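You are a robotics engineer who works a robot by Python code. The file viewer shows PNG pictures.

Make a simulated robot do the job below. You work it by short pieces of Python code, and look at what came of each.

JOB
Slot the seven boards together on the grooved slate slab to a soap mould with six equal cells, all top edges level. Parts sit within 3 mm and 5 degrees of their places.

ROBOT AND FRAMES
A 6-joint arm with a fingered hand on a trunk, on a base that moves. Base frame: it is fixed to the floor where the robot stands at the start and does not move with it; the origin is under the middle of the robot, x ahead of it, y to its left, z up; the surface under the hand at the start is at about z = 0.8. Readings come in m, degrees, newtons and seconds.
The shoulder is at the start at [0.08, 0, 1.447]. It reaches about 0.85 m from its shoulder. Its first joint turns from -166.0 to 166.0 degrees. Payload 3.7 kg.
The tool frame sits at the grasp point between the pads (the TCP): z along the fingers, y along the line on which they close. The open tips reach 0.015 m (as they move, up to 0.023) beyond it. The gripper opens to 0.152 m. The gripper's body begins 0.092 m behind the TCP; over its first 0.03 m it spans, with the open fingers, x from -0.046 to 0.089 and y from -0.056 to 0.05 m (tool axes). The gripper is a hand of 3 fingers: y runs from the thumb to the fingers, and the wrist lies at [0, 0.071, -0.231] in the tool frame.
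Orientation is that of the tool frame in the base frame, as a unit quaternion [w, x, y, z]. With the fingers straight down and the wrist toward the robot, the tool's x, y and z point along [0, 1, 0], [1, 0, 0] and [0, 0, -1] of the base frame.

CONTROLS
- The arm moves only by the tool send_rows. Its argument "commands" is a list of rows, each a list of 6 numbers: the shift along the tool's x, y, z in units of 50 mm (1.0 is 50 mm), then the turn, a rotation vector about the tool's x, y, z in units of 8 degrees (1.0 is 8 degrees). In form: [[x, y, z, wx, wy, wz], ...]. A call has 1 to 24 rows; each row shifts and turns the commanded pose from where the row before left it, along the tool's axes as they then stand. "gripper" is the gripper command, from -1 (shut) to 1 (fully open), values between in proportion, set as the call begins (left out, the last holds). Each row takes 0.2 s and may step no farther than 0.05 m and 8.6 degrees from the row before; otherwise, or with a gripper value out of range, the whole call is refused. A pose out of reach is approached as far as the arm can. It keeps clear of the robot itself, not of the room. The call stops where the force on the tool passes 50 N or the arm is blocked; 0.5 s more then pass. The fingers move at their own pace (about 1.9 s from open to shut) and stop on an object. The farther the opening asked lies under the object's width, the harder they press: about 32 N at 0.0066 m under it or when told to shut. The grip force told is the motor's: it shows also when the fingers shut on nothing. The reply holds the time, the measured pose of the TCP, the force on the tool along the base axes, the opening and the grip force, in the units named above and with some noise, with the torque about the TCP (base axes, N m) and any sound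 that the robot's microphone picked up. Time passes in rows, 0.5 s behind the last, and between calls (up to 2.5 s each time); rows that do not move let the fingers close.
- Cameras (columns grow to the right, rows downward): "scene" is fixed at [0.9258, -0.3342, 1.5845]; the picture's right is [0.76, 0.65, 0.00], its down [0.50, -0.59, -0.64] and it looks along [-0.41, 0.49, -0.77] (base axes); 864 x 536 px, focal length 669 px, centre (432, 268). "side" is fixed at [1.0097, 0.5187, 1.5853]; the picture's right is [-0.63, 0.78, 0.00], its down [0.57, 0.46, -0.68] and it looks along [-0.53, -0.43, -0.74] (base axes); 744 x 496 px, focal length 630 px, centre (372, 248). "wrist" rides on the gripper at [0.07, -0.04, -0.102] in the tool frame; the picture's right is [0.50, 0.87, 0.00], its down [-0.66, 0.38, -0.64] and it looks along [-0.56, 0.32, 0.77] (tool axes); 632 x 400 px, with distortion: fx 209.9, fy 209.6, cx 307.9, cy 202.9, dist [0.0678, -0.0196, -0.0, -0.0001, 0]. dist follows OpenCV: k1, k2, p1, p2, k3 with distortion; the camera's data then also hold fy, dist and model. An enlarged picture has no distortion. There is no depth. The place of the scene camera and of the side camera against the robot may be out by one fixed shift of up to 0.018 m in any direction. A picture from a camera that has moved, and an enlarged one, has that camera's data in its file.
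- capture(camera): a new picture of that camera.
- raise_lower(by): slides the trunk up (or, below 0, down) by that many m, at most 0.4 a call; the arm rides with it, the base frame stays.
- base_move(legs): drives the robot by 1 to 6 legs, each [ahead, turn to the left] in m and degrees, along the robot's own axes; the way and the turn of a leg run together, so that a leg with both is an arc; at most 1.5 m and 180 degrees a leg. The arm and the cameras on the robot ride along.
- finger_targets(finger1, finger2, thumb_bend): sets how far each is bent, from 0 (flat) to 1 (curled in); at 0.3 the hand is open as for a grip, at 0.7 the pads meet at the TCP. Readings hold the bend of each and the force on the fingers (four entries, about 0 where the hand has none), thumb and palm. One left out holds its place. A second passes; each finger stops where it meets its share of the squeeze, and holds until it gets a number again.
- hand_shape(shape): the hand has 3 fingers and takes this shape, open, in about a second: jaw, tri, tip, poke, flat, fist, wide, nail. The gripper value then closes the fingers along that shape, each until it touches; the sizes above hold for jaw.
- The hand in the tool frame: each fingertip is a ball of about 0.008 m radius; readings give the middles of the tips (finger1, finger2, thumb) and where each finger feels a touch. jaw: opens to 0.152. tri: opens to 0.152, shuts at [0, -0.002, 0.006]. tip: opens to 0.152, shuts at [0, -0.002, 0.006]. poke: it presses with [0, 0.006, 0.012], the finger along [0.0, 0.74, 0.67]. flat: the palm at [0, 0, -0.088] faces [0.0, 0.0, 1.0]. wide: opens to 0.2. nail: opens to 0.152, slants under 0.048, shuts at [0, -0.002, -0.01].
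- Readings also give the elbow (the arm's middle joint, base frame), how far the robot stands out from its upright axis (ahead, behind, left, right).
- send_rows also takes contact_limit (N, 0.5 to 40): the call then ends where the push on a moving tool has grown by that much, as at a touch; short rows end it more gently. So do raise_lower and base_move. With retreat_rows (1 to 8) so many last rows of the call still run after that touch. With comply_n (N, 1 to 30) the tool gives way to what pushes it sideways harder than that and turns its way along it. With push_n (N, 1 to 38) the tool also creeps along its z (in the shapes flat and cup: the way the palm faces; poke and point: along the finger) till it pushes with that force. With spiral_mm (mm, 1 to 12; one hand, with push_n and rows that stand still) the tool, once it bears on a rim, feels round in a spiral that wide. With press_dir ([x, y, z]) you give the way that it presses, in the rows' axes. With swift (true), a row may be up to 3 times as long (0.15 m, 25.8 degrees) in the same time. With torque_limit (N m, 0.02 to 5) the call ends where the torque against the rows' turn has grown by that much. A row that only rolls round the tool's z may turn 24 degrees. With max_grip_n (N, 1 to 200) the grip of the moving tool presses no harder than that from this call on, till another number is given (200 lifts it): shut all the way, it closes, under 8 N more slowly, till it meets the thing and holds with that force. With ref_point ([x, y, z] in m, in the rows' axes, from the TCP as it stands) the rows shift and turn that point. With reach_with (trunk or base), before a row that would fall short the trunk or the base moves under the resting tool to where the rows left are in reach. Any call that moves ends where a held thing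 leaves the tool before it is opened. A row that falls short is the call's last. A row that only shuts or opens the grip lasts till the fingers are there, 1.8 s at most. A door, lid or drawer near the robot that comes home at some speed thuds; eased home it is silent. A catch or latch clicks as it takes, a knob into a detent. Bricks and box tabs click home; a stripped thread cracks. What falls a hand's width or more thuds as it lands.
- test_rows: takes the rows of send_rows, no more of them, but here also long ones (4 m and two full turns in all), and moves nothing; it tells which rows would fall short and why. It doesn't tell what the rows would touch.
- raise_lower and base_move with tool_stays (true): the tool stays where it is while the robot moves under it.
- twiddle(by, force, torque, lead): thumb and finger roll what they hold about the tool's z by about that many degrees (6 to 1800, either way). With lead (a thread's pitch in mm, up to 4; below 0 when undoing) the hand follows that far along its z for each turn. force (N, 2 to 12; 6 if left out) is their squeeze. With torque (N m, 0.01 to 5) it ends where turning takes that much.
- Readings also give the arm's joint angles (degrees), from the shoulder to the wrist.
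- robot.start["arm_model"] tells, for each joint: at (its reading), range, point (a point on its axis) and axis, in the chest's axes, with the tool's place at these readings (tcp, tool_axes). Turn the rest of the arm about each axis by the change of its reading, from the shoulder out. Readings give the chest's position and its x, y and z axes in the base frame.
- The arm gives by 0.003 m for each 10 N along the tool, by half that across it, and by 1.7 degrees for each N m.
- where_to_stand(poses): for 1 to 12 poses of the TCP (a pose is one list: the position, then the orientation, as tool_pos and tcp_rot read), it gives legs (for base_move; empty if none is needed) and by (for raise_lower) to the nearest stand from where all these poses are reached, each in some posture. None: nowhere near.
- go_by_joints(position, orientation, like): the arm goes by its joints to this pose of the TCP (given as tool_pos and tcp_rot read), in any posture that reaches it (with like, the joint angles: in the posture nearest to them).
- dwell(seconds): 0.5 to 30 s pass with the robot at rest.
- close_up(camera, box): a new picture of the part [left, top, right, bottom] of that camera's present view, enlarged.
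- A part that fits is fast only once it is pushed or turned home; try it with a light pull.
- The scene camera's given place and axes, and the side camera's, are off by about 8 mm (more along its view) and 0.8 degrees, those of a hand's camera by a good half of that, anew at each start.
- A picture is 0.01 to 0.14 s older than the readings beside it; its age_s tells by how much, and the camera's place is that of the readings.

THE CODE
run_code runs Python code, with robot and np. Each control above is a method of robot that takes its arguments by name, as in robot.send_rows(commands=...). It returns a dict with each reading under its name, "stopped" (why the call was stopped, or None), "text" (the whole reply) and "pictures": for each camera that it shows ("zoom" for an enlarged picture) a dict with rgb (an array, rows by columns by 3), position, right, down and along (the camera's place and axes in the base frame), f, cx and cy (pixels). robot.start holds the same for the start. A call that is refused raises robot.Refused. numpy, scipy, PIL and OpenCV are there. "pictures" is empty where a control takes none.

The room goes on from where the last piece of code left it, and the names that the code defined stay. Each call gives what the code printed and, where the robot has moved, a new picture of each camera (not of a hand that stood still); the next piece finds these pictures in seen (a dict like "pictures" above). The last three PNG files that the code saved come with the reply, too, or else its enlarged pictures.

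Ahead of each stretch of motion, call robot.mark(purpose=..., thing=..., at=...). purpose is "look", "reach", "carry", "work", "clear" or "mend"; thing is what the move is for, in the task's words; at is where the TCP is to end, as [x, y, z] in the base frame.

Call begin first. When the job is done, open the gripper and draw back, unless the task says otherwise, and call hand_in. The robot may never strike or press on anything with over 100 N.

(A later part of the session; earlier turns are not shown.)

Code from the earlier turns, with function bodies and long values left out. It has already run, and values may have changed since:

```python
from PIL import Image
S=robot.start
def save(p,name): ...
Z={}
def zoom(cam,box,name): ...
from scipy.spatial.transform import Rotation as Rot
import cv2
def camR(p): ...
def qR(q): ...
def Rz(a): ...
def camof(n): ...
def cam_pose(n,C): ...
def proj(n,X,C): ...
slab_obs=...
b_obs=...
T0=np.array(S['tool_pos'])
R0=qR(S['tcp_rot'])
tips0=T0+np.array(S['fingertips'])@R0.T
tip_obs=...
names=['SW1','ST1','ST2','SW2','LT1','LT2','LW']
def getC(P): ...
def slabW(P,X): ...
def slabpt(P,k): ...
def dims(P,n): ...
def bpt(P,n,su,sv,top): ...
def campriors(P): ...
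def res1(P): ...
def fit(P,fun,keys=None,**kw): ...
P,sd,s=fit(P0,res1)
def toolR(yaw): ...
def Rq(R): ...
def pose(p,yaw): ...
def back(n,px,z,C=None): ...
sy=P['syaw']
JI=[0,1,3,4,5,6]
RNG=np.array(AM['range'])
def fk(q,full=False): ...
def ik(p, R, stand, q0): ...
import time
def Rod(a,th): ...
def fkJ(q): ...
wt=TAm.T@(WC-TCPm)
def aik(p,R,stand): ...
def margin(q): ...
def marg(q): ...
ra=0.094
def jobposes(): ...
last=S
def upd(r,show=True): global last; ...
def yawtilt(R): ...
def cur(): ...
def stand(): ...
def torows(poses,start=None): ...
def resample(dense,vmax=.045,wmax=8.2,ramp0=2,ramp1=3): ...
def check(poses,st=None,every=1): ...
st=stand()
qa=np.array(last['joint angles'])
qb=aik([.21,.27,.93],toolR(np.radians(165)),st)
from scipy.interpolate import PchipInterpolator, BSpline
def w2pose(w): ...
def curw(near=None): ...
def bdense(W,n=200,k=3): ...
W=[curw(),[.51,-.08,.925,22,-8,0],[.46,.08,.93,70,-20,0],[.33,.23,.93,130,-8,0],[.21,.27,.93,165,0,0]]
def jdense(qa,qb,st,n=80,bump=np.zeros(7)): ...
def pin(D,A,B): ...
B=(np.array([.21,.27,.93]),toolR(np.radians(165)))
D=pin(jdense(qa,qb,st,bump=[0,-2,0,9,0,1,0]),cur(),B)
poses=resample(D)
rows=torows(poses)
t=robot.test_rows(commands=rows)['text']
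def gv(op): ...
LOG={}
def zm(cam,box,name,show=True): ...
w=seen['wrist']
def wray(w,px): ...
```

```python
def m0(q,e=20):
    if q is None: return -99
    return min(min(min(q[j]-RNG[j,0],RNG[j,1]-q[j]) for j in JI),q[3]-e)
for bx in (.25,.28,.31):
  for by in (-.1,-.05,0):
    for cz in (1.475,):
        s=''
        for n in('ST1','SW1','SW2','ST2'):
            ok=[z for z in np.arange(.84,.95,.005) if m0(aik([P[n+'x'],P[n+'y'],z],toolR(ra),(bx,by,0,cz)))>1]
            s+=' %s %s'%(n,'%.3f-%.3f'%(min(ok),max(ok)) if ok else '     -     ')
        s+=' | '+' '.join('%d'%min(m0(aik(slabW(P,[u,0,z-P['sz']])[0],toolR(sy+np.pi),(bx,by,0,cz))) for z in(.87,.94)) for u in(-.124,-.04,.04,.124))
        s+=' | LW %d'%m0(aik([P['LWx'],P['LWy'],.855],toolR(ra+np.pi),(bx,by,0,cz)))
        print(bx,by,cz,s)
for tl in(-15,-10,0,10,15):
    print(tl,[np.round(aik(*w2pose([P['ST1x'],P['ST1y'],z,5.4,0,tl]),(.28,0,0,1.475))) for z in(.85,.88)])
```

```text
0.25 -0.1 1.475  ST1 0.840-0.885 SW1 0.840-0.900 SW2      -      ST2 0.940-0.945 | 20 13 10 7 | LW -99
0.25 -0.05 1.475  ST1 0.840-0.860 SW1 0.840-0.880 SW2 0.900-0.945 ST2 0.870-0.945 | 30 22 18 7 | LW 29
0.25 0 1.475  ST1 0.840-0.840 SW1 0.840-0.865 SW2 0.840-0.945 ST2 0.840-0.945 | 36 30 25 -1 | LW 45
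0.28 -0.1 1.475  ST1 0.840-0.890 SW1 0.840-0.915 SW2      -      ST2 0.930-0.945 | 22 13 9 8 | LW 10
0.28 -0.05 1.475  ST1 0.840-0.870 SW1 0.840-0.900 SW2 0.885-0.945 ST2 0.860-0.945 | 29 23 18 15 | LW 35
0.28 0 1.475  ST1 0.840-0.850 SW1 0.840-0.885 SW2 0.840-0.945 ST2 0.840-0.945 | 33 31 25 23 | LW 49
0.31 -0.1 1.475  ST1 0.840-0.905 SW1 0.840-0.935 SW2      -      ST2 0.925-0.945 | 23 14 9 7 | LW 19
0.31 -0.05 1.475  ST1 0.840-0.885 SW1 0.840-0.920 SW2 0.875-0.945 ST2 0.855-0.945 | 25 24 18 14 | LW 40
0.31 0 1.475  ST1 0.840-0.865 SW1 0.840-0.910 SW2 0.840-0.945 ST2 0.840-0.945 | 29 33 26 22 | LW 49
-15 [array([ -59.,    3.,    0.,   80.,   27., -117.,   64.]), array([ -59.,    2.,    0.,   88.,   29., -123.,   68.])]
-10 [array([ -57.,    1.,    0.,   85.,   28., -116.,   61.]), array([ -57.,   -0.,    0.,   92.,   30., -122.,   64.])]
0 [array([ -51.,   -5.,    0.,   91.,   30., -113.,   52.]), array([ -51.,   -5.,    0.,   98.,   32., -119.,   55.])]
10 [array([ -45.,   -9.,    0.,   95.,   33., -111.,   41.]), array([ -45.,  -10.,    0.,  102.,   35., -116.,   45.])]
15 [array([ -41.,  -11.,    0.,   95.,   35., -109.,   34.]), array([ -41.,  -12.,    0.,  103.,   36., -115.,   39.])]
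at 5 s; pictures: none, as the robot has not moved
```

```python
zm('scene',[260,20,400,130],'sc_h1',False); zm('side',[510,90,660,190],'sd_h1',False)
robot.mark(purpose='reach',thing='long thin board',at=[.537,.231,.928])
r=upd(robot.base_move(legs=[[0.30,-6]])); print(r['text'])
```

```text
t 7.7 stop None pos [0.5422, 0.2293, 0.9285] yaw/tilt [158.56  -0.06   0.09] F [-0.3, 0.1, 0.1] T [0.02, -0.01, 0.01] open 0.0547 gf 0.0 q [-78.0, 0.2, 0.0, 109.3, -42.1, -106.9, -100.5] chest [0.3076, -0.017, 1.4476]
time: 7.7
tool_pos: [0.5422, 0.2293, 0.9285]
tcp_rot: [-0.001, -0.563, 0.826, 0.0]
wrist_force: [-0.3, 0.1, 0.1]
ft_torque: [0.02, -0.01, 0.01]
opening: 0.0547
gripper_force: 0.0
shape: jaw
bend: [0.56, 0.56, 0.56]
finger forces: [0.0, 0.0, 0.1, 0.1, 0.1, 0.0]
fingertips: [[0.0311, 0.0176, 0.006], [-0.0314, 0.0182, 0.0066], [0.0001, -0.0364, 0.0064]]
joint angles: [-78.0, 0.2, 0.0, 109.3, -42.1, -106.9, -100.5]
elbow: [0.3922, 0.0095, 1.1063]
trunk travel left (down, up): [-0.808, 0.032]
robot x, y, heading: [0.3031, -0.0139, -6.2]
stands out: [0.286, 0.268, 0.344, 0.304]
chest position: [0.3076, -0.017, 1.4476]
chest axes: [[0.9941, -0.1084, -0.0015], [0.1084, 0.9941, -0.0001], [0.0015, -0.0001, 1.0]]
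at 8 s; pictures: scene, wrist, side, 040_zoom.png, 041_zoom.png
```

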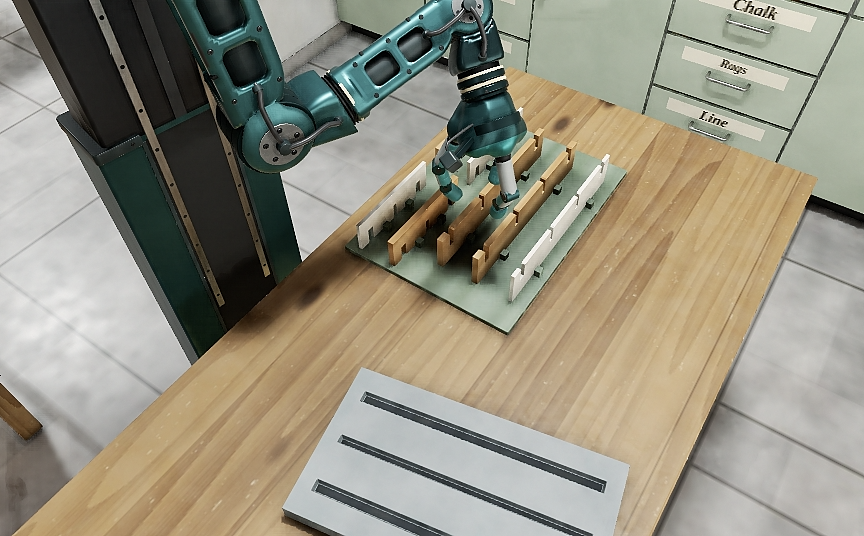

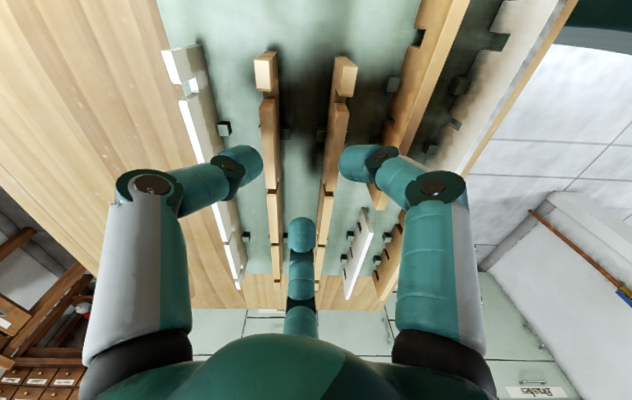

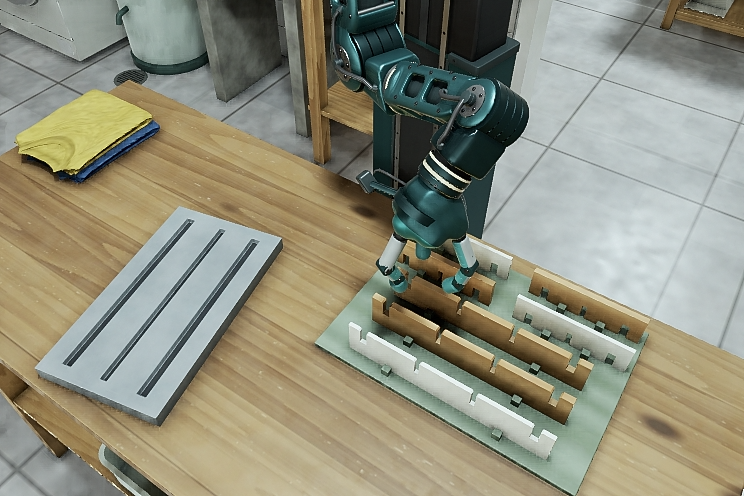

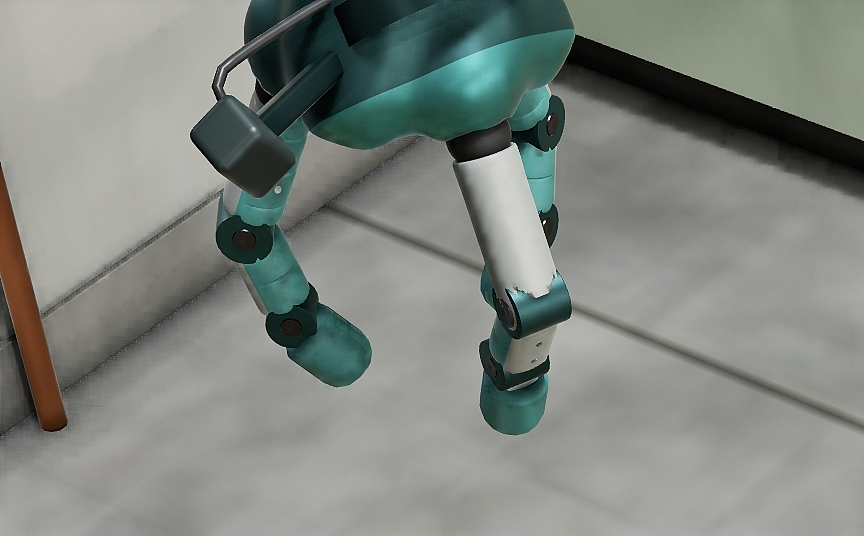

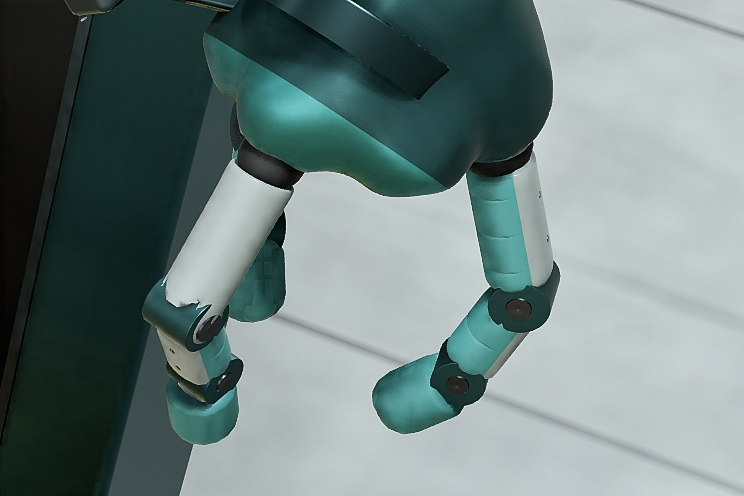

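```python
zm('wrist',[140,30,320,144],'wr2_a')
zm('wrist',[300,0,540,152],'wr2_b')
zm('wrist',[200,170,420,310],'wr2_c')
```

```text
at 8 s; pictures: wr2_a.png, wr2_b.png, wr2_c.png
```

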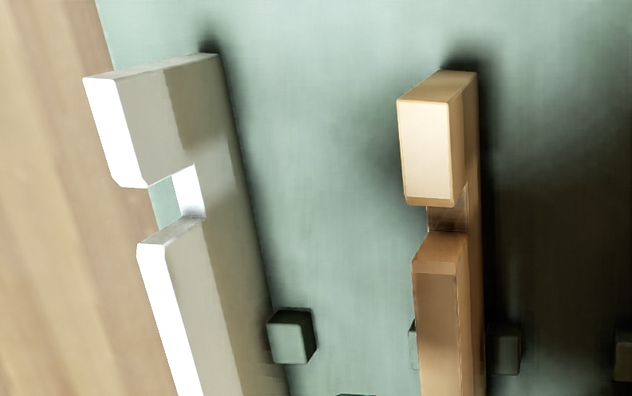

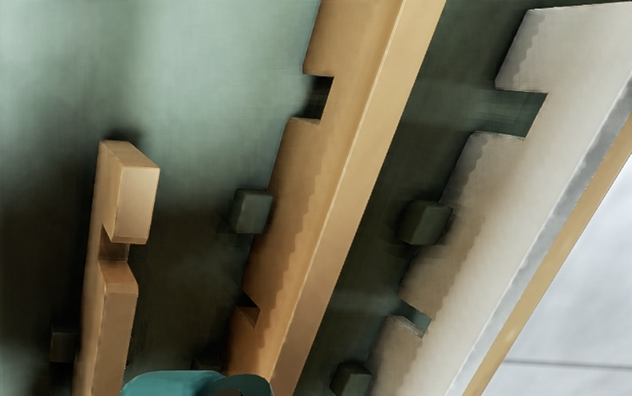

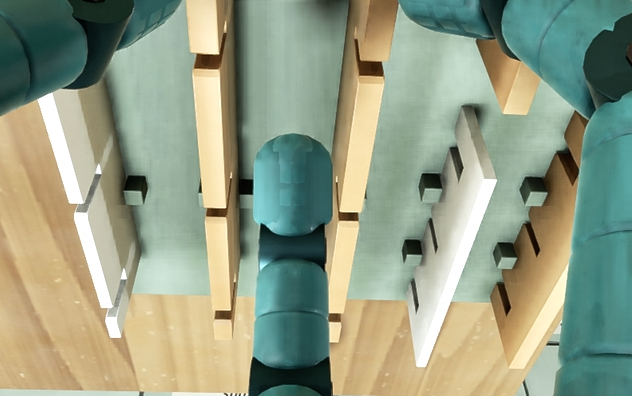

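```python
b_obs2=[('wr2_a','LW',-1,1,1,(83,77)),('wr2_a','LW',-1,-1,1,(114,80)),('wr2_a','LW',-1,-1,0,(218,54)),('wr2_a','LT2',-1,1,1,(396,99)),('wr2_a','LT2',-1,-1,1,(449,102)),('wr2_a','LT2',-1,-1,0,(476,71)),
('wr2_b','LT1',-1,1,1,(122,167)),('wr2_b','LT1',-1,-1,1,(160,168)),('wr2_b','LT1',-1,1,0,(101,140)),
('wr2_c','LW',1,1,1,(110,338)),('wr2_c','LW',1,-1,1,(121,337)),('wr2_c','LT2',1,1,1,(214,340)),('wr2_c','LT2',1,-1,1,(231,340)),('wr2_c','LT1',1,-1,1,(340,342)),
('wr2_c','SW2',-1,1,1,(484,179)),('wr2_c','SW2',-1,-1,1,(496,180)),('wr2_c','SW2',1,1,1,(417,367)),('wr2_c','SW2',1,-1,1,(427,367)),('wr2_c','ST1',1,1,1,(503,114)),('wr2_c','ST1',1,-1,1,(527,115)),('wr2_c','ST2',1,1,1,(510,369)),('wr2_c','ST2',1,-1,1,(526,369)),
('wr_r1','SW1',1,1,1,(205,298)),('wr_r1','SW1',1,-1,1,(225,301)),('wr_r1','SW1',1,-1,0,(344,258)),
('wr_r2','SW2',-1,1,1,(43,82)),('wr_r2','SW2',-1,-1,1,(62,84)),('wr_r2','SW2',-1,-1,0,(186,33)),('wr_r2','ST2',-1,1,1,(234,109)),('wr_r2','ST2',-1,-1,1,(265,112)),('wr_r2','ST2',-1,-1,0,(350,58))]
EP={'wr_s1':'e0','wr_s2':'e0','wr_r1':'e1','wr_r2':'e1','wr_u':'e1','wr2_a':'e2','wr2_b':'e2','wr2_c':'e2'}
for e in('e0','e1','e2'):
    for i in range(6): P.setdefault(e+'_%d'%i,0.)
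def Cn(P,n,C):
    if n in EP and EP[n]+'_0' in P:
        C=dict(C); C['wrist']=C['wrist']+np.array([P[EP[n]+'_%d'%i] for i in range(6)])
    return C
def eppriors(P): return [P[k]/(.0004 if int(k[-1])<3 else np.radians(.08)) for k in P if k[0]=='e' and k[-2]=='_']
def res2(P):
    C=getC(P); r=[]
    for n,k,px in slab_obs: r+=list((proj(n,slabpt(P,k),Cn(P,n,C))[0]-np.array(px)-.5)/1.0)
    for n,b,su,sv,top,px in b_obs+b_obs2: r+=list((proj(n,bpt(P,b,su,sv,top),Cn(P,n,C))[0]-np.array(px)-.5)/(1.0 if top else 2.))
    for n,i,px in tip_obs: r+=list((proj(n,tips0[i],C)[0]-np.array(px)-.5)/8)
    return np.array(r+campriors(P)+eppriors(P))
P1=dict(P); P,sd,s=fit(P,res2,loss='soft_l1')
for k in P: print(k,round(P[k],4),'+-',round(sd[k],4),end='; ')
print(np.sqrt(np.mean(s.fun**2))); print(np.round(s.fun[2*(len(slab_obs)+len(b_obs)):],1))
# notches: back-project corners onto the front face
def onface(n,px,b,sv=1):
    C=Cn(P,n,getC(P)); p=Z[n]; t,R=cam_pose(n,C); d=R@np.array([(px[0]+.5-p['cx'])/p['f'],(px[1]+.5-p['cy'])/p['f'],1])
    Rb=Rz(P[b+'a']); o=np.array([P[b+'x'],P[b+'y'],P['zb']]); tl=Rb.T@(t-o); dl=Rb.T@d; k=(sv*dims(P,b)[1]/2-tl[0])/dl[0]; return np.round((tl+k*dl)[1:]*1000,1)
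print('LT2',[onface('sd_c',px,'LT2') for px in[(215,241),(244,256),(452,370),(473,381),(212,191),(216,201),(246,221),(251,211)]],[onface('sd_d',px,'LT2') for px in[(178,72),(199,84),(441,214),(477,235)]])
print('LW',[onface('sd_c',px,'LW') for px in[(113,366),(142,382)]],[onface('sd_d',px,'LW') for px in[(87,218),(108,231),(357,372),(394,393)]])
print('ST1',[onface('sd_a',px,'ST1') for px in[(129,219),(156,232),(286,296),(305,305),(444,373),(472,387)]])
print('SW1',[onface('sd_a',px,'SW1') for px in[(220,114),(246,127),(374,187),(392,195),(526,258),(555,271)]])
print('SW2',[onface('sd_b',px,'SW2') for px in[(118,236),(150,252),(305,327),(326,337),(489,417),(524,435)]])
print('ST2',[onface('sd_b',px,'ST2') for px in[(191,121),(222,136),(374,207),(395,217),(553,290),(587,306)]])
```

```text
sx 0.752 +- 0.0009; sy -0.085 +- 0.0009; syaw 0.3002 +- 0.0025; sz 0.8235 +- 0.0019; a 0.1736 +- 0.0005; b 0.099 +- 0.0003; g 0.1537 +- 0.0004; p 0.0617 +- 0.0002; w1 0.0076 +- 0.0001; w2 0.0056 +- 0.0001; sh 0.0236 +- 0.0005; Ls 0.1706 +- 0.0005; Ll 0.3021 +- 0.0008; Hs 0.0489 +- 0.0003; Hl 0.0548 +- 0.0003; tT 0.0094 +- 0.0001; tW 0.0054 +- 0.0001; zb 0.8093 +- 0.0019; SW1x 0.3944 +- 0.0006; SW1y 0.199 +- 0.0006; SW1a 0.0971 +- 0.0029; ST1x 0.4539 +- 0.0006; ST1y 0.2048 +- 0.0006; ST1a 0.097 +- 0.0029; ST2x 0.3741 +- 0.0011; ST2y 0.4068 +- 0.001; ST2a 0.0992 +- 0.0032; SW2x 0.4336 +- 0.0011; SW2y 0.4126 +- 0.001; SW2a 0.0977 +- 0.0029; LT1x 0.503 +- 0.0008; LT1y 0.3145 +- 0.0009; LT1a 0.0974 +- 0.0027; LT2x 0.5626 +- 0.0008; LT2y 0.3201 +- 0.0009; LT2a 0.0961 +- 0.0026; LWx 0.622 +- 0.0009; LWy 0.3259 +- 0.001; LWa 0.096 +- 0.0026; scene0 0.0072 +- 0.0019; scene1 0.0112 +- 0.0016; scene2 0.0153 +- 0.0027; scene3 0.005 +- 0.0011; scene4 -0.0094 +- 0.002; scene5 0.0122 +- 0.002; side0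 0.0004 +- 0.0022; side1 0.0125 +- 0.0016; side2 0.0078 +- 0.0029; side3 0.0015 +- 0.001; side4 -0.0027 +- 0.002; side5 -0.0074 +- 0.0019; wrist0 0.0043 +- 0.0005; wrist1 -0.0001 +- 0.0013; wrist2 -0.0038 +- 0.0015; wrist3 0.0036 +- 0.0018; wrist4 0.0066 +- 0.0022; wrist5 -0.0007 +- 0.002; com0 0.0039 +- 0.0041; com1 0.0031 +- 0.004; com2 -0.0139 +- 0.0052; e0_0 0.0 +- 0.0004; e0_1 0.0001 +- 0.0004; e0_2 -0.0 +- 0.0004; e0_3 0.0 +- 0.0013; e0_4 0.0007 +- 0.0014; e0_5 0.0001 +- 0.0012; e1_0 0.0 +- 0.0004; e1_1 0.0001 +- 0.0004; e1_2 0.0001 +- 0.0004; e1_3 -0.0004 +- 0.0014; e1_4 -0.0001 +- 0.0013; e1_5 -0.0003 +- 0.0014; e2_0 0.0 +- 0.0004; e2_1 -0.0002 +- 0.0004; e2_2 -0.0001 +- 0.0004; e2_3 0.0006 +- 0.0014; e2_4 -0.0002 +- 0.0013; e2_5 0.0001 +- 0.0012; 0.6556337694265694
[ 0.1  0.6 -0.7 -0.3  1.4  0.4  1.  -0.1 -1.7  0.3  0.5  0.8  1.  -1.8 -0.4 -0.3 -0.3 -0.1  0.1 -0.6 -0.9  0.6  0.7 -0.3  0.6  0.1 -1.3  0.6  0.5  0.5  0.9
 -0.   0.1 -0.2 -1.1 -0.   0.3 -0.2 -0.2 -0.3 -0.3 -0.3 -1.3  0.  -0.  -0.3  1.8  0.2 -0.2 -0.3  0.2 -0.  -0.2  0.5 -0.9 -0.1  0.1 -0.4 -1.   0.7 -0.2 -0.1
 -0.7  0.4 -0.2 -0.2 -0.5 -0.3 -0.1 -0.1 -1.   0.2  0.4  0.3 -1.5  0.5  0.4  0.6  0.6 -1.1  1.4  0.1 -0.1  0.1  0.2 -0.3 -0.8  1.4 -0.  -1.3  0.7  1.3 -0.1
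  0.1  0.1 -0.   0.   0.5  0.1  0.   0.3  0.2 -0.3 -0.1 -0.2  0.  -0.5 -0.3  0.4 -0.2  0.1]
LT2 [array([-132.9,   29.5]), array([-121.8,   29.9]), array([-45.4,  29.1]), array([-38. ,  29.3]), array([-134.5,   54.4]), array([-132.9,   50.5]), array([-121.6,   48.5]), array([-119.9,   54.8])] [array([38.2, 30. ]), array([45.2, 29.7]), array([121.8,  30.1]), array([132.9,  29.4])]
LW [array([-132.7,   29.6]), array([-121.9,   29.9])] [array([38.4, 29.8]), array([45.2, 29.2]), array([121.9,  29.7]), array([132.9,  29.7])]
ST1 [array([-67.3,  25. ]), array([-56.2,  25.1]), array([-4.1, 25. ]), array([ 3.3, 25.1]), array([56.5, 25.1]), array([66.9, 25. ])]
SW1 [array([-67. ,  25.3]), array([-56.1,  24.8]), array([-3.7, 24.7]), array([ 3.4, 24.9]), array([55.9, 24.7]), array([66.9, 24.9])]
SW2 [array([-67.3,  25.1]), array([-56.1,  25. ]), array([-3.7, 25.3]), array([ 3.2, 25.4]), array([55.8, 25.2]), array([66.9, 24.8])]
ST2 [array([-67.2,  25.1]), array([-56.1,  24.8]), array([-3.2, 24.7]), array([ 3.9, 24.6]), array([56.2, 24.9]), array([67.2, 24.8])]
at 8 s; pictures: none, as the robot has not moved
```

```python
def go(W,gripper=None,vmax=.04,ramp0=2,ramp1=4,dry=False,k=3,start=None,**kw):
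    w0=curw(W[0][3]) if start is None else np.array(start,float)
    D=bdense([w0]+list(W),k=k); D[0]=cur() if start is None else w2pose(w0)
    poses=resample(D,vmax=vmax,ramp0=ramp0,ramp1=ramp1); rows=torows(poses,start=D[0])
    if dry:
        check(poses); 
        if len(rows)<=24: print(robot.test_rows(commands=rows)['text'])
        return poses
    assert len(rows)<=24,len(rows)
    t=robot.test_rows(commands=rows)['text']
    assert t.startswith('every'),t
    if gripper is not None: kw['gripper']=gripper
    return upd(robot.send_rows(commands=rows,**kw))
def grasp_pt(n,yaw,z,yoff=.0045,xoff=0):
    R=toolR(np.radians(yaw)); p=np.array([P[n+'x'],P[n+'y'],z])+yoff*R[:,1]+xoff*R[:,0]; return p
yaw=180+np.degrees(P['LWa']); g=grasp_pt('LW',yaw,.858); print(g,yaw)
robot.mark(purpose='reach',thing='long thin board',at=list(map(float,g)))
r=go([[.58,.28,.928,175],[g[0],g[1],.92,yaw],[g[0],g[1],.895,yaw],[g[0],g[1],.88,yaw],[*g,yaw]],vmax=.03)
zm('wrist',[190,110,430,262],'wr3_a'); zm('scene',[470,150,630,290],'sc3'); zm('side',[370,290,550,440],'sd3')
```

```text
[0.6175 0.3255 0.858 ] 185.49871179167886
t 9.9 stop None pos [0.6171, 0.3239, 0.8587] yaw/tilt [-174.49    0.      0.  ] F [0.0, 0.3, -0.4] T [-0.04, 0.01, 0.02] open 0.0547 gf 0.0 q [-70.7, 14.1, 0.0, 75.9, -35.7, -70.7, -114.7] chest [0.3042, -0.0165, 1.4487]
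at 10 s; pictures: scene, wrist, side, wr3_a.png, sc3.png, sd3.png
```

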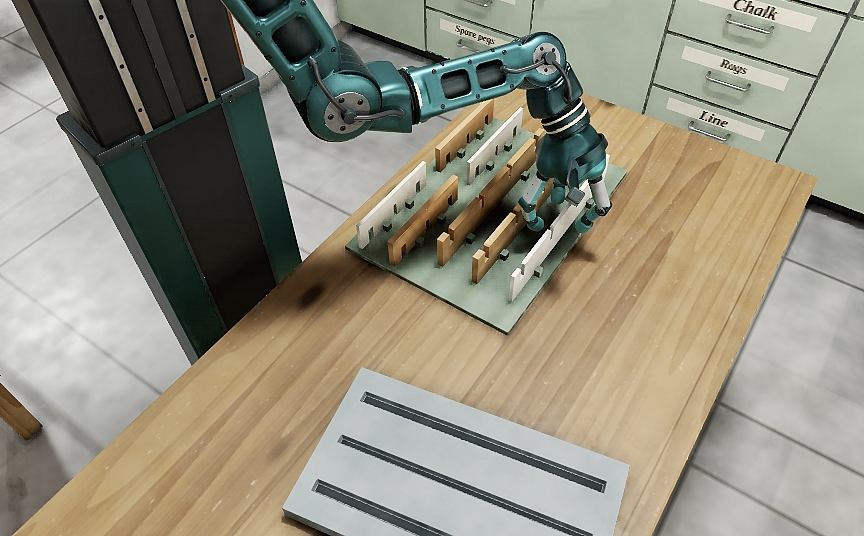

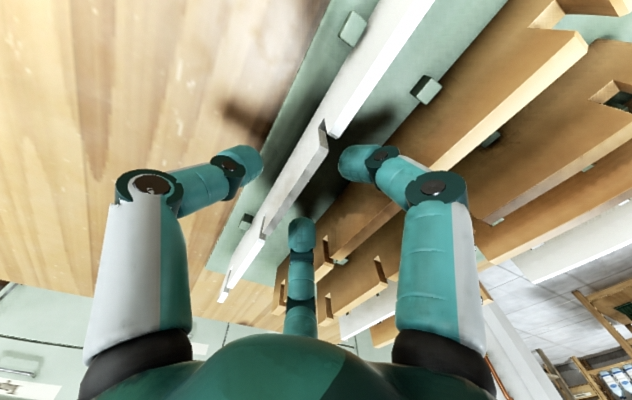

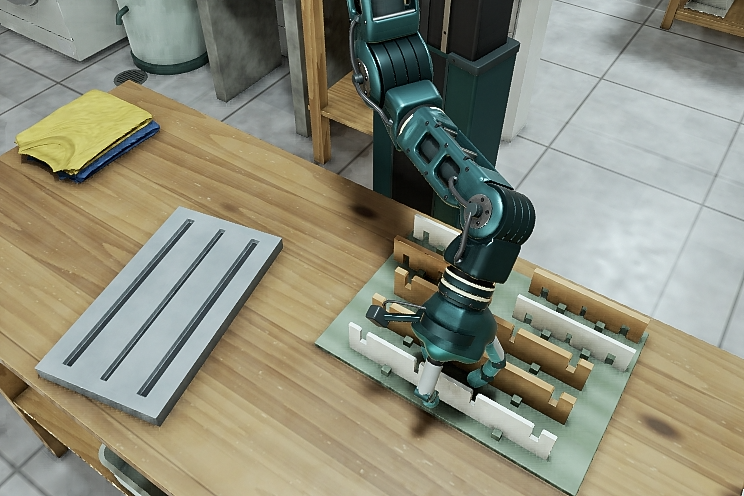

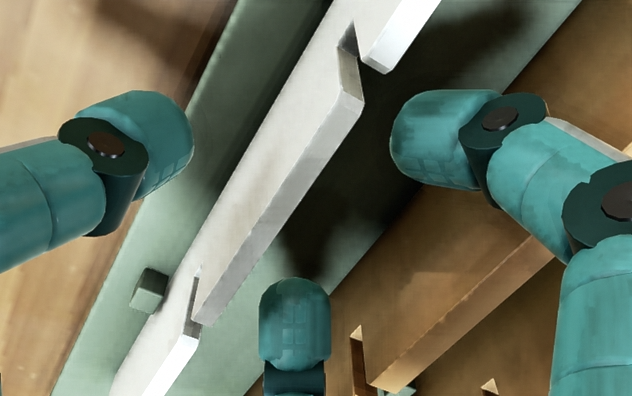

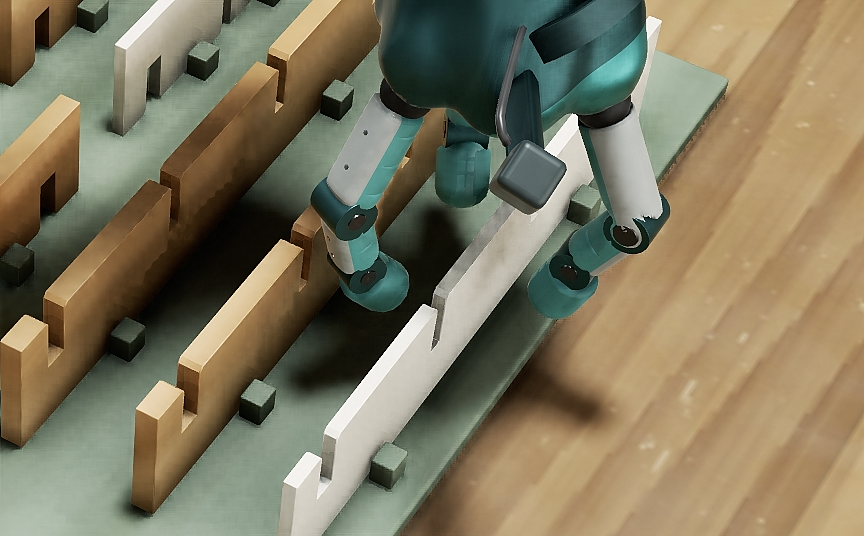

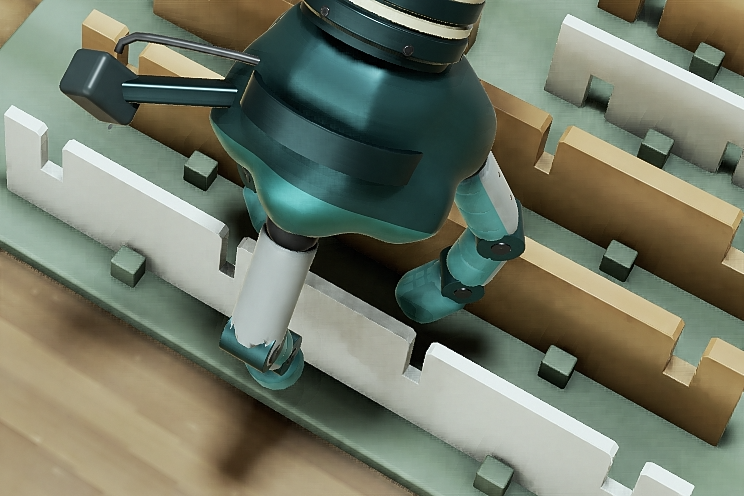

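```python
from scipy.ndimage import map_coordinates, gaussian_filter
P.update(un1=.0417,un2=.1274,us=.0616,nT=.011,nW=.0071,dL=.0252,dS=.025,ch=.0016,cv=.005)
def notches(P,n):
    if n[0]=='L': return [(-P['un2'],P['nT']),(-P['un1'],P['nW']),(P['un1'],P['nW']),(P['un2'],P['nT'])]
    return [(-P['us'],P['nT']),(0,P['nW']),(P['us'],P['nT'])]
def profile(P,n):
    # (u,h) polygon, h from the top edge (0) down to -H, counter-clockwise
    L,t,H=dims(P,n); c,cv=P['ch'],P['cv']
    if n[0]=='L':
        pts=[(-L/2,-H),(L/2,-H),(L/2,0)]; d=P['dL']
        for u,w in notches(P,n)[::-1]: pts+=[(u+w/2+c,0),(u+w/2,-cv),(u+w/2,-d),(u-w/2,-d),(u-w/2,-cv),(u-w/2-c,0)]
        pts+=[(-L/2,0)]
    else:
        pts=[(-L/2,-H)]; d=P['dS']
        for u,w in notches(P,n): pts+=[(u-w/2-c,-H),(u-w/2,-H+cv),(u-w/2,-H+d),(u+w/2,-H+d),(u+w/2,-H+cv),(u+w/2+c,-H)]
        pts+=[(L/2,-H),(L/2,0),(-L/2,0)]
    return np.array(pts),t
def bedges(P,n):
    # local: x along the board, y across, z up, origin mid top
    pr,t=profile(P,n); nx=np.roll(pr,-1,0); m=len(pr); E=[]
    f=lambda a,s: np.c_[a[:,0],np.full(m,s*t/2),a[:,1]]
    E=np.concatenate([np.stack([f(pr,1),f(nx,1)],1),np.stack([f(pr,-1),f(nx,-1)],1),np.stack([f(pr,-1),f(pr,1)],1)])
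    return E
def bnormals(P,n):
    pr,t=profile(P,n); d=np.roll(pr,-1,0)-pr; m=len(pr); nn=np.c_[d[:,1],np.zeros(m),-d[:,0]]; nn/=np.linalg.norm(nn,axis=1)[:,None]
    y=np.tile([0,1.,0],(m,1))
    return np.concatenate([np.stack([nn,y],1),np.stack([nn,-y],1),np.stack([nn,np.roll(nn,1,0)],1)])
def bboxes(P,n):
    L,t,H=dims(P,n); ns=notches(P,n); xs=[-L/2]+[v for u,w in ns for v in(u-w/2,u+w/2)]+[L/2]; B=[]
    for i in range(0,len(xs),2): B.append(([xs[i],-t/2,-H],[xs[i+1],t/2,0]))
    B.append(([-L/2,-t/2,-H],[L/2,t/2,-P['dL']]) if n[0]=='L' else ([-L/2,-t/2,-H+P['dS']],[L/2,t/2,0]))
    return np.array(B)
def sedges(P):
    E=[]
    def rect(x,y0,y1): 
        c=[(-x,y0,0),(x,y0,0),(x,y1,0),(-x,y1,0)]
        for i in range(4): E.append((c[i],c[(i+1)%4]))
    rect(P['a'],-P['b'],P['b'])
    for k in(-1,0,1):
        w=P['w1'] if k else P['w2']; rect(P['g'],k*P['p']-w,k*P['p']+w)
    return np.array(E,float)
def rackpose(P,n): return np.array([P[n+'x'],P[n+'y'],P['zb']+dims(P,n)[2]]),Rz(P[n+'a']+np.pi/2)
def slabpose(P): return np.array([P['sx'],P['sy'],P['sz']]),Rz(P['syaw'])
def occl(X,cam,objs,P):
    hit=np.zeros(len(X),bool)
    for n,(o,R) in objs.items():
        Bs=np.array([[[-P['a'],-P['b'],-P['sh']],[P['a'],P['b'],0]]]) if n=='slab' else bboxes(P,n)
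        a=(X-o)@R; d=(cam-o)@R-a; d=np.where(abs(d)<1e-12,1e-12,d)
        for lo,hi in Bs:
            t1=(lo+.0004-a)/d;t2=(hi-.0004-a)/d; tn=np.minimum(t1,t2).max(1); tf=np.maximum(t1,t2).min(1)
            hit|=(tf>np.maximum(tn,0))&(tn<1)
    return hit
def handcaps(rd):
    T=np.array(rd['tool_pos']);R=qR(rd['tcp_rot']); caps=[]
    for tp in np.array(rd['fingertips']):
        e=np.array([tp[0],tp[1],0]); rr=np.linalg.norm(e); e/=rr
        j1=tp+e*.02+[0,0,-.012]; j2=e*max(.058,rr+.03)+[0,0,-.04]; j3=e*.042+[0,0,-.095]
        caps+=[(tp,j1,.0135),(j1,j2,.016),(j2,j3,.017)]
    caps+=[(np.array([0,0,-.135]),np.array([0,0,-.136]),.062),(np.array([0,0,-.14]),np.array([0,.071,-.231]),.05),(np.array([.078,-.045,-.113]),np.array([.03,-.02,-.125]),.024)]
    caps=[(T+R@a,T+R@b,r) for a,b,r in caps]
    el=np.array(rd['elbow']); sh=np.array(rd['chest position'])+.08*np.array(rd['chest axes'][0])
    return caps+[(T+R@wt,el,.055),(el,sh,.06)]
def handocc(X,cam,rd,wrist):
    hit=np.zeros(len(X),bool); caps=handcaps(rd)
    if wrist: caps=caps[:9]
    for a,b,r in caps:
        for s in np.linspace(0,1,max(2,int(np.linalg.norm(b-a)/r*3))):
            c=a+(b-a)*s; d=cam-X; t=np.clip(((c-X)*d).sum(1)/(d*d).sum(1),0,1); hit|=np.linalg.norm(X+d*t[:,None]-c,axis=1)<r
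    return hit
IMC={}
def img(n):
    if n not in IMC or IMC[n][0] is not Z[n]: IMC[n]=(Z[n],gaussian_filter(np.asarray(Z[n]['rgb'],float),(.8,.8,0)))
    return IMC[n][1]
def ledges(P,o): return sedges(P) if o=='slab' else bedges(P,o)
def measure(n,objs,P,which=None,rng=5,step=7,thr=3.5):
    C=Cn(P,n,getC(P)); cam,_=cam_pose(n,C); I=img(n); Hh,Ww=I.shape[:2]; out={}
    for o in (which or objs):
        t,R=objs[o]; E=ledges(P,o); ei=[];fr=[]
        Ew=E@R.T+t; N=None if o=='slab' else bnormals(P,o)@R.T
        Rc=cam_pose(n,C)[1]
        for i,(A,B) in enumerate(Ew):
            v=cam-(A+B)/2; v/=np.linalg.norm(v)
            if N is not None:
                dn=N[i]@v
                if dn.max()<.08: continue
                if abs(N[i][0]@N[i][1])>.5: continue
                if o[0]=='L' and E[i][:,2].max()<-.05 and abs(E[i][0,0]-E[i][1,0])<1e-6: continue
            dist=max(.05,np.linalg.norm(np.cross(cam-A,B-A))/np.linalg.norm(B-A))
            m=int(np.linalg.norm(B-A)*Z[n]['f']/dist/step)
            if m<1: continue
            ei+=[i]*m; fr+=list((np.arange(m)+.5)/m)
        if not ei: continue
        ei=np.array(ei);fr=np.array(fr); X=Ew[ei,0]+(Ew[ei,1]-Ew[ei,0])*fr[:,None]
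        k=((X-cam)@Rc)[:,2]>.03; ei,fr,X=ei[k],fr[k],X[k]
        if not len(X): continue
        dX=(Ew[ei,1]-Ew[ei,0]); ln=np.linalg.norm(dX,axis=1); p=proj(n,X,C); tg=proj(n,X+dX/ln[:,None]*1e-4,C)-p; sc=np.linalg.norm(tg,axis=1)/1e-4; tg/=np.linalg.norm(tg,axis=1)[:,None]; nr=np.c_[-tg[:,1],tg[:,0]]
        k=(p[:,0]>8)&(p[:,0]<Ww-8)&(p[:,1]>8)&(p[:,1]<Hh-8)&(np.minimum(fr,1-fr)*ln*sc>3)
        k&=~occl(X,cam,objs,P)
        if n in LOG: k&=~handocc(X,cam,LOG[n],n[:2]=='wr')
        ei,fr,p,nr,tg=ei[k],fr[k],p[k],nr[k],tg[k]
        if not len(p): continue
        ss=np.arange(-rng-1,rng+1.01,.25); prof=0
        for a in(-1.5,0,1.5):
            Q=p[:,None]+nr[:,None]*ss[None,:,None]+tg[:,None]*a-.5
            prof=prof+np.stack([map_coordinates(I[...,c],[Q[...,1],Q[...,0]],order=1,mode='nearest') for c in range(3)],-1)/3
        G=np.linalg.norm(prof[:,8:]-prof[:,:-8],axis=2)/2; s2=ss[4:-4]
        pk=np.zeros_like(G,bool); pk[:,1:-1]=(G[:,1:-1]>=G[:,:-2])&(G[:,1:-1]>G[:,2:])
        sco=np.where(pk&(G>thr),np.sqrt(G)*np.exp(-.5*(s2/(rng*.6))**2),0); j=sco.argmax(1); k=sco.max(1)>0
        out[o]=(ei[k],fr[k],(p+nr*s2[j][:,None])[k],nr[k],G[np.arange(len(j)),j][k])
    return out
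def eres(n,M,objs,P,C=None,LE=None):
    C=Cn(P,n,C or getC(P)); r=[]
    for o,(ei,fr,q,nr,G) in M.items():
        E=LE[o] if LE else ledges(P,o); t,R=objs[o]; X=(E[ei,0]+(E[ei,1]-E[ei,0])*fr[:,None])@R.T+t
        if len(X): r.append(((proj(n,X,C)-q)*nr).sum(1)*np.minimum(1,G/12))
    return np.concatenate(r) if r else np.zeros(0)
def overlay(n,objs,P,M=None,name=None,up=1.5):
    C=Cn(P,n,getC(P)); cam,Rc=cam_pose(n,C); im=cv2.resize(np.asarray(Z[n]['rgb']).astype(np.uint8),None,fx=up,fy=up,interpolation=cv2.INTER_CUBIC)
    for o,(t,R) in objs.items():
        Ew=ledges(P,o)@R.T+t; X=np.concatenate([A+(B-A)*np.linspace(0,1,max(2,int(np.linalg.norm(B-A)/(.0006 if n[:2]=='wr' else .001))))[:,None] for A,B in Ew])
        X=X[((X-cam)@Rc)[:,2]>.03]; X=X[~occl(X,cam,objs,P)]
        for x,y in proj(n,X,C)*up:
            if 0<=x<im.shape[1] and 0<=y<im.shape[0]: im[int(y),int(x)]=(255,0,0)
    if M:
        for o in M:
            for x,y in M[o][2]*up: cv2.circle(im,(int(x),int(y)),1,(0,80,255),-1)
    Image.fromarray(im).save((name or 'ov_'+n)+'.png')
def world0(P):
    d={n:rackpose(P,n) for n in names}; d['slab']=slabpose(P); return d
for n in Z:
    if n not in LOG: LOG[n]=S
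zm('wrist',[260,0,500,152],'wr3_b',False);zm('wrist',[190,190,430,342],'wr3_c',False);zm('wrist',[430,0,632,128],'wr3_d',False)
for n in('wr3_a','wr3_b','wr3_c','wr3_d'): EP[n]='e3'
for i in range(6): P['e3_%d'%i]=0.
for n in('wr3_a','sd_c','sd_s1'): overlay(n,world0(P),P,measure(n,world0(P),P))
```

```text
at 10 s; pictures: ov_wr3_a.png, ov_sd_c.png, ov_sd_s1.png
```

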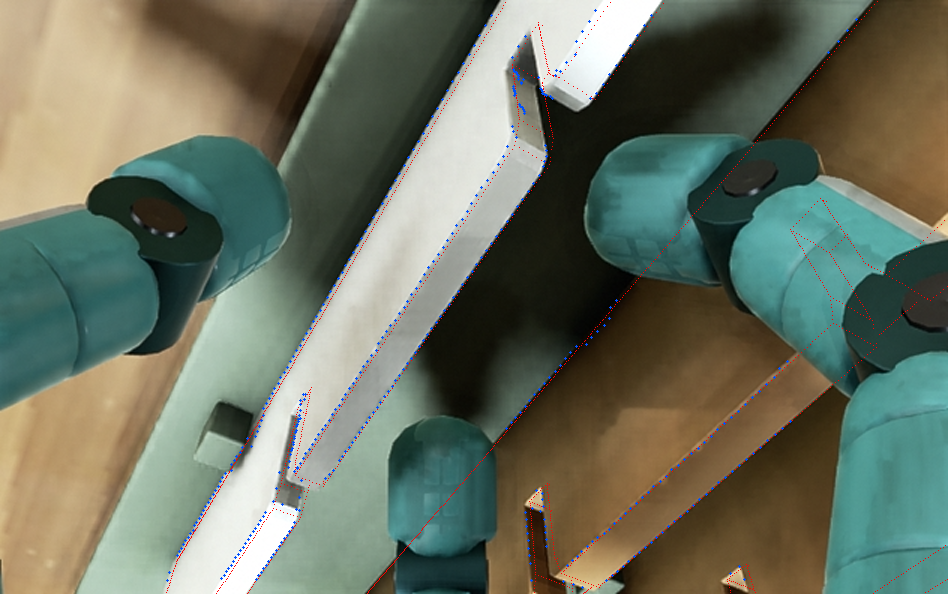

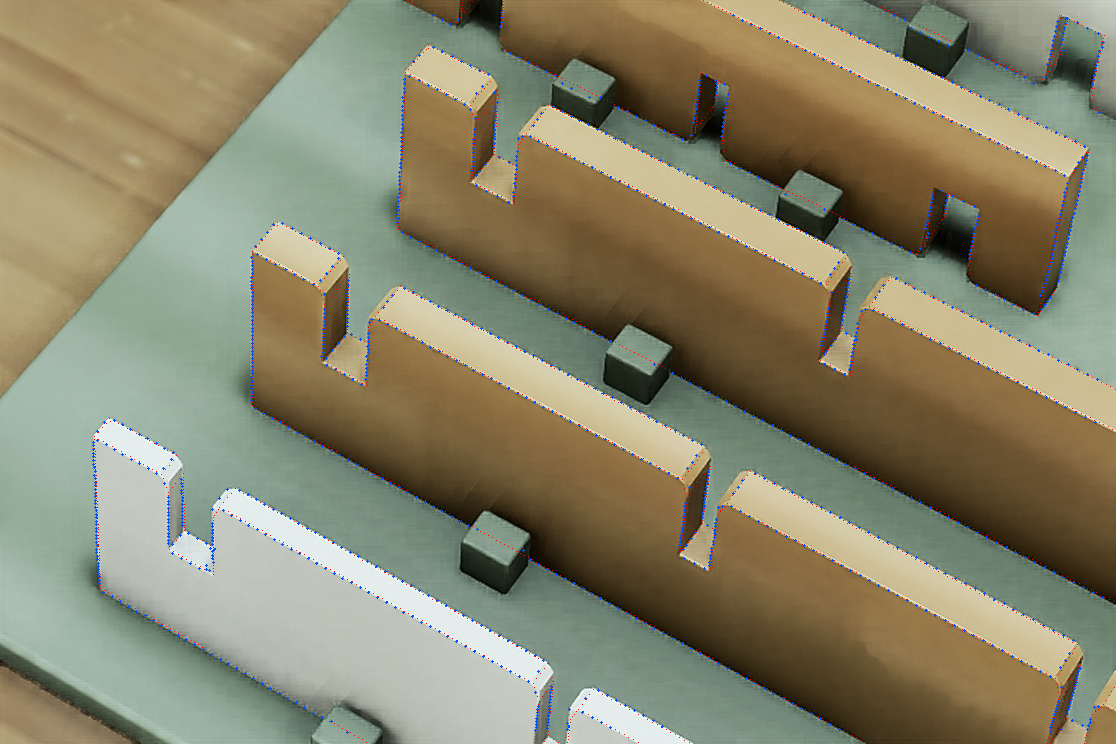

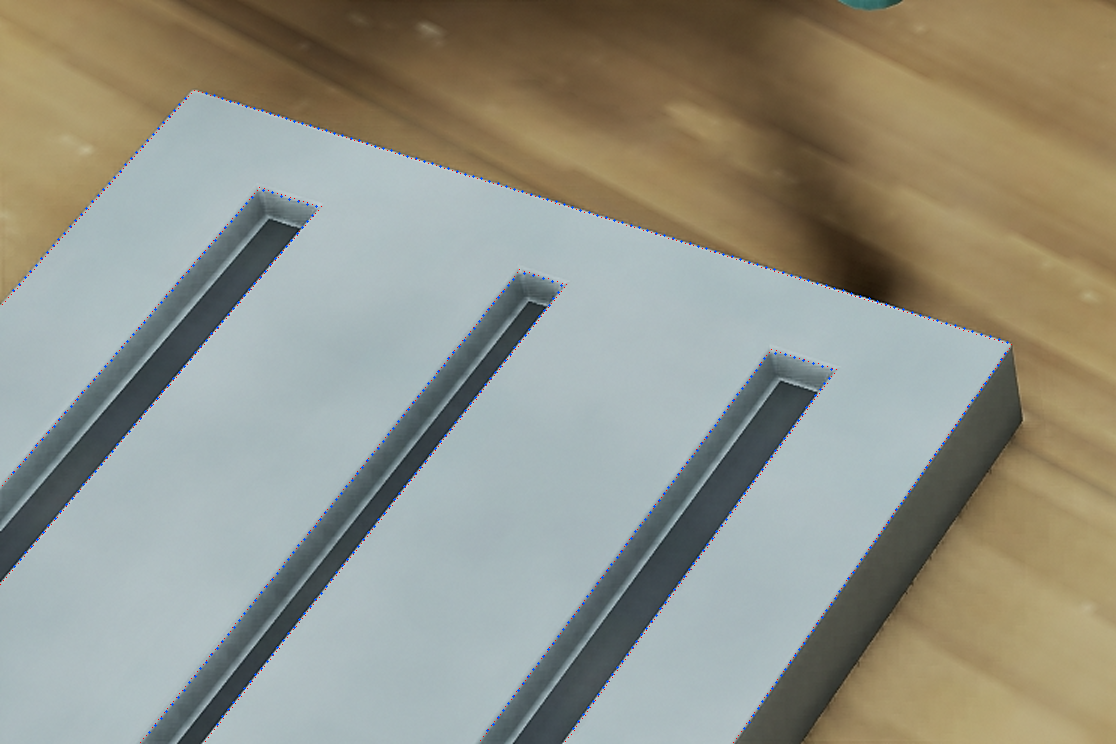

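```python
r=robot.capture(camera='wrist'); print({k:v for k,v in r.items() if k not in('pictures',)})
T,R=cur(); print('from last reading',T+R@np.array([.07,-.04,-.102]))
for n in('wr3_a','wr3_b','wr3_c','wr3_d'): print(Z[n]['position'],Z[n]['right'],Z[n]['age_s'])
print(r['pictures']['wrist']['position'])
print('start',R0.T@(S['pictures']['wrist']['position']-T0),R0.T@camR(S['pictures']['wrist']))
```

```text
{'stopped': None, 'text': 'taken', 'taken': ''}
from last reading [0.6636 0.2581 0.9607]
[0.6634 0.2599 0.9618] [-0.8136 -0.5815 -0.0011] 0.046
[0.6634 0.2599 0.9618] [-0.8136 -0.5815 -0.0011] 0.046
[0.6634 0.2599 0.9618] [-0.8136 -0.5815 -0.0011] 0.046
[0.6634 0.2599 0.9618] [-0.8136 -0.5815 -0.0011] 0.046
[0.6634 0.2599 0.9618]
start [ 0.07   -0.0414 -0.101 ] [[ 0.499  -0.6633 -0.5577]
 [ 0.8666  0.382   0.321 ]
 [ 0.0001 -0.6435  0.7655]]
at 10 s; pictures: none, as the robot has not moved
```

```python
for n in('wr_s1','wr_r1','wr2_a','wr3_a'):
    rd=LOG[n]; R=qR(rd['tcp_rot']); print(n,R.T@(Z[n]['position']-np.array(rd['tool_pos'])),np.degrees(Rot.from_matrix((R.T@camR(Z[n]))@(R0.T@camR(Z['wr_s1'])).T).as_rotvec()))
def eppriors(P): return [P[k]/(.0006 if int(k[-1])<3 else np.radians(.1)) for k in P if k[0]=='e' and k[-2]=='_']
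pics0=['sc_a','sc_b','sc_c','sc_s1','sc_s2','sd_a','sd_b','sd_c','sd_d','sd_s1','sd_s2','wr_s1','wr_s2','wr_r1','wr_r2','wr2_a','wr2_b','wr2_c','wr3_a','wr3_b','wr3_c','wr3_d']
t0=time.time()
for it,rg in enumerate((7,4,3)):
    MS={n:measure(n,world0(P),P,rng=rg if n[:3]=='wr3' else 3,step=12) for n in pics0}
    def res3(Q):
        W=world0(Q);C=getC(Q);LE={o:ledges(Q,o) for o in W}
        return np.concatenate([eres(n,MS[n],W,Q,C,LE)/1.5 for n in pics0]+[campriors(Q),eppriors(Q)])
    P,sd,s=fit(P,res3,keys=[k for k in P if k not in('sh',)],loss='soft_l1',f_scale=.6,max_nfev=8)
    print(it,len(s.fun),np.sqrt(np.mean(s.fun**2)),time.time()-t0)
for k in sd: print(k,round(P[k],4),'+-',round(sd[k],4),end='; ')
for n in pics0:
    e=eres(n,MS[n],world0(P),P); print(n,len(e),round(np.sqrt(np.mean(e**2)),2),end=' | ')
for n in('wr3_a','wr3_b','wr2_a'): overlay(n,world0(P),P,MS[n])
```

```text
wr_s1 [ 0.07   -0.0414 -0.101 ] [0. 0. 0.]
wr_r1 [ 0.0683 -0.0399 -0.1031] [0.1908 0.0425 0.0892]
wr2_a [ 0.0692 -0.0405 -0.1023] [-0.0544 -0.0109 -0.1208]
wr3_a [ 0.0682 -0.0399 -0.1031] [ 0.0491 -0.0269 -0.1066]
0 8994 0.49794060550919883 6.196164846420288
1 9008 0.33285423451375457 10.479095697402954
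2 9025 0.3162206515268593 14.047570943832397
sx 0.7523 +- 0.0008; sy -0.085 +- 0.0008; syaw 0.3011 +- 0.0021; sz 0.8219 +- 0.005; a 0.1742 +- 0.0004; b 0.0994 +- 0.0002; g 0.154 +- 0.0003; p 0.0618 +- 0.0001; w1 0.0074 +- 0.0; w2 0.0055 +- 0.0; Ls 0.171 +- 0.0004; Ll 0.3025 +- 0.0006; Hs 0.0492 +- 0.0001; Hl 0.0551 +- 0.0001; tT 0.0098 +- 0.0; tW 0.0058 +- 0.0; zb 0.8076 +- 0.005; SW1x 0.3943 +- 0.0005; SW1y 0.1994 +- 0.0005; SW1a 0.0968 +- 0.0022; ST1x 0.4538 +- 0.0005; ST1y 0.2052 +- 0.0005; ST1a 0.0973 +- 0.0021; ST2x 0.374 +- 0.0008; ST2y 0.4076 +- 0.0009; ST2a 0.0969 +- 0.0022; SW2x 0.4335 +- 0.0008; SW2y 0.4133 +- 0.0009; SW2a 0.0968 +- 0.0022; LT1x 0.5031 +- 0.0007; LT1y 0.3151 +- 0.0007; LT1a 0.0968 +- 0.0021; LT2x 0.5626 +- 0.0007; LT2y 0.321 +- 0.0007; LT2a 0.097 +- 0.0021; LWx 0.6221 +- 0.0008; LWy 0.3266 +- 0.0008; LWa 0.097 +- 0.0021; scene0 0.0073 +- 0.0014; scene1 0.0114 +- 0.0032; scene2 0.0147 +- 0.0042; scene3 0.0044 +- 0.0004; scene4 -0.0089 +- 0.0014; scene5 0.0114 +- 0.0016; side0 0.0017 +- 0.0016; side1 0.0143 +- 0.0034; side2 0.0072 +- 0.0041; side3 0.0021 +- 0.0003; side4 -0.0036 +- 0.0014; side5 -0.0073 +- 0.0016; wrist0 0.0044 +- 0.0005; wrist1 -0.001 +- 0.0032; wrist2 -0.0028 +- 0.0038; wrist3 0.0024 +- 0.0012; wrist4 0.0078 +- 0.0017; wrist5 -0.0014 +- 0.002; com0 0.0039 +- 0.0043; com1 0.0041 +- 0.0043; com2 -0.0153 +- 0.007; e0_0 0.0 +- 0.0006; e0_1 -0.0 +- 0.0005; e0_2 -0.0001 +- 0.0005; e0_3 -0.0007 +- 0.0018; e0_4 0.0002 +- 0.0016; e0_5 -0.0002 +- 0.0015; e1_0 0.0 +- 0.0006; e1_1 0.0002 +- 0.0006; e1_2 0.0001 +- 0.0005; e1_3 0.0002 +- 0.0013; e1_4 -0.0001 +- 0.0013; e1_5 -0.001 +- 0.0016; e2_0 -0.0003 +- 0.0005; e2_1 0.0001 +- 0.0004; e2_2 -0.0002 +- 0.0004; e2_3 -0.0001 +- 0.0012; e2_4 -0.0004 +- 0.0012; e2_5 -0.0001 +- 0.0013; un1 0.0418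 +- 0.0001; un2 0.1275 +- 0.0003; us 0.0618 +- 0.0001; nT 0.0111 +- 0.0; nW 0.0071 +- 0.0001; dL 0.0254 +- 0.0001; dS 0.0254 +- 0.0001; ch 0.0331 +- 0.0427; cv -0.0426 +- 0.0607; e3_0 0.0003 +- 0.0007; e3_1 -0.0004 +- 0.0006; e3_2 0.0001 +- 0.0005; e3_3 0.0008 +- 0.0012; e3_4 0.0007 +- 0.0012; e3_5 0.002 +- 0.0013; sc_a 840 0.4 | sc_b 768 0.42 | sc_c 1084 0.31 | sc_s1 344 0.43 | sc_s2 259 0.57 | sd_a 680 0.31 | sd_b 544 0.46 | sd_c 729 0.35 | sd_d 479 0.54 | sd_s1 330 0.29 | sd_s2 257 0.24 | wr_s1 92 0.41 | wr_s2 99 0.35 | wr_r1 125 0.41 | wr_r2 99 0.43 | wr2_a 399 0.74 | wr2_b 332 0.76 | wr2_c 565 0.55 | wr3_a 296 0.62 | wr3_b 160 0.66 | wr3_c 379 0.57 | wr3_d 120 0.74 |
at 10 s; pictures: ov_wr3_a.png, ov_wr3_b.png, ov_wr2_a.png
```

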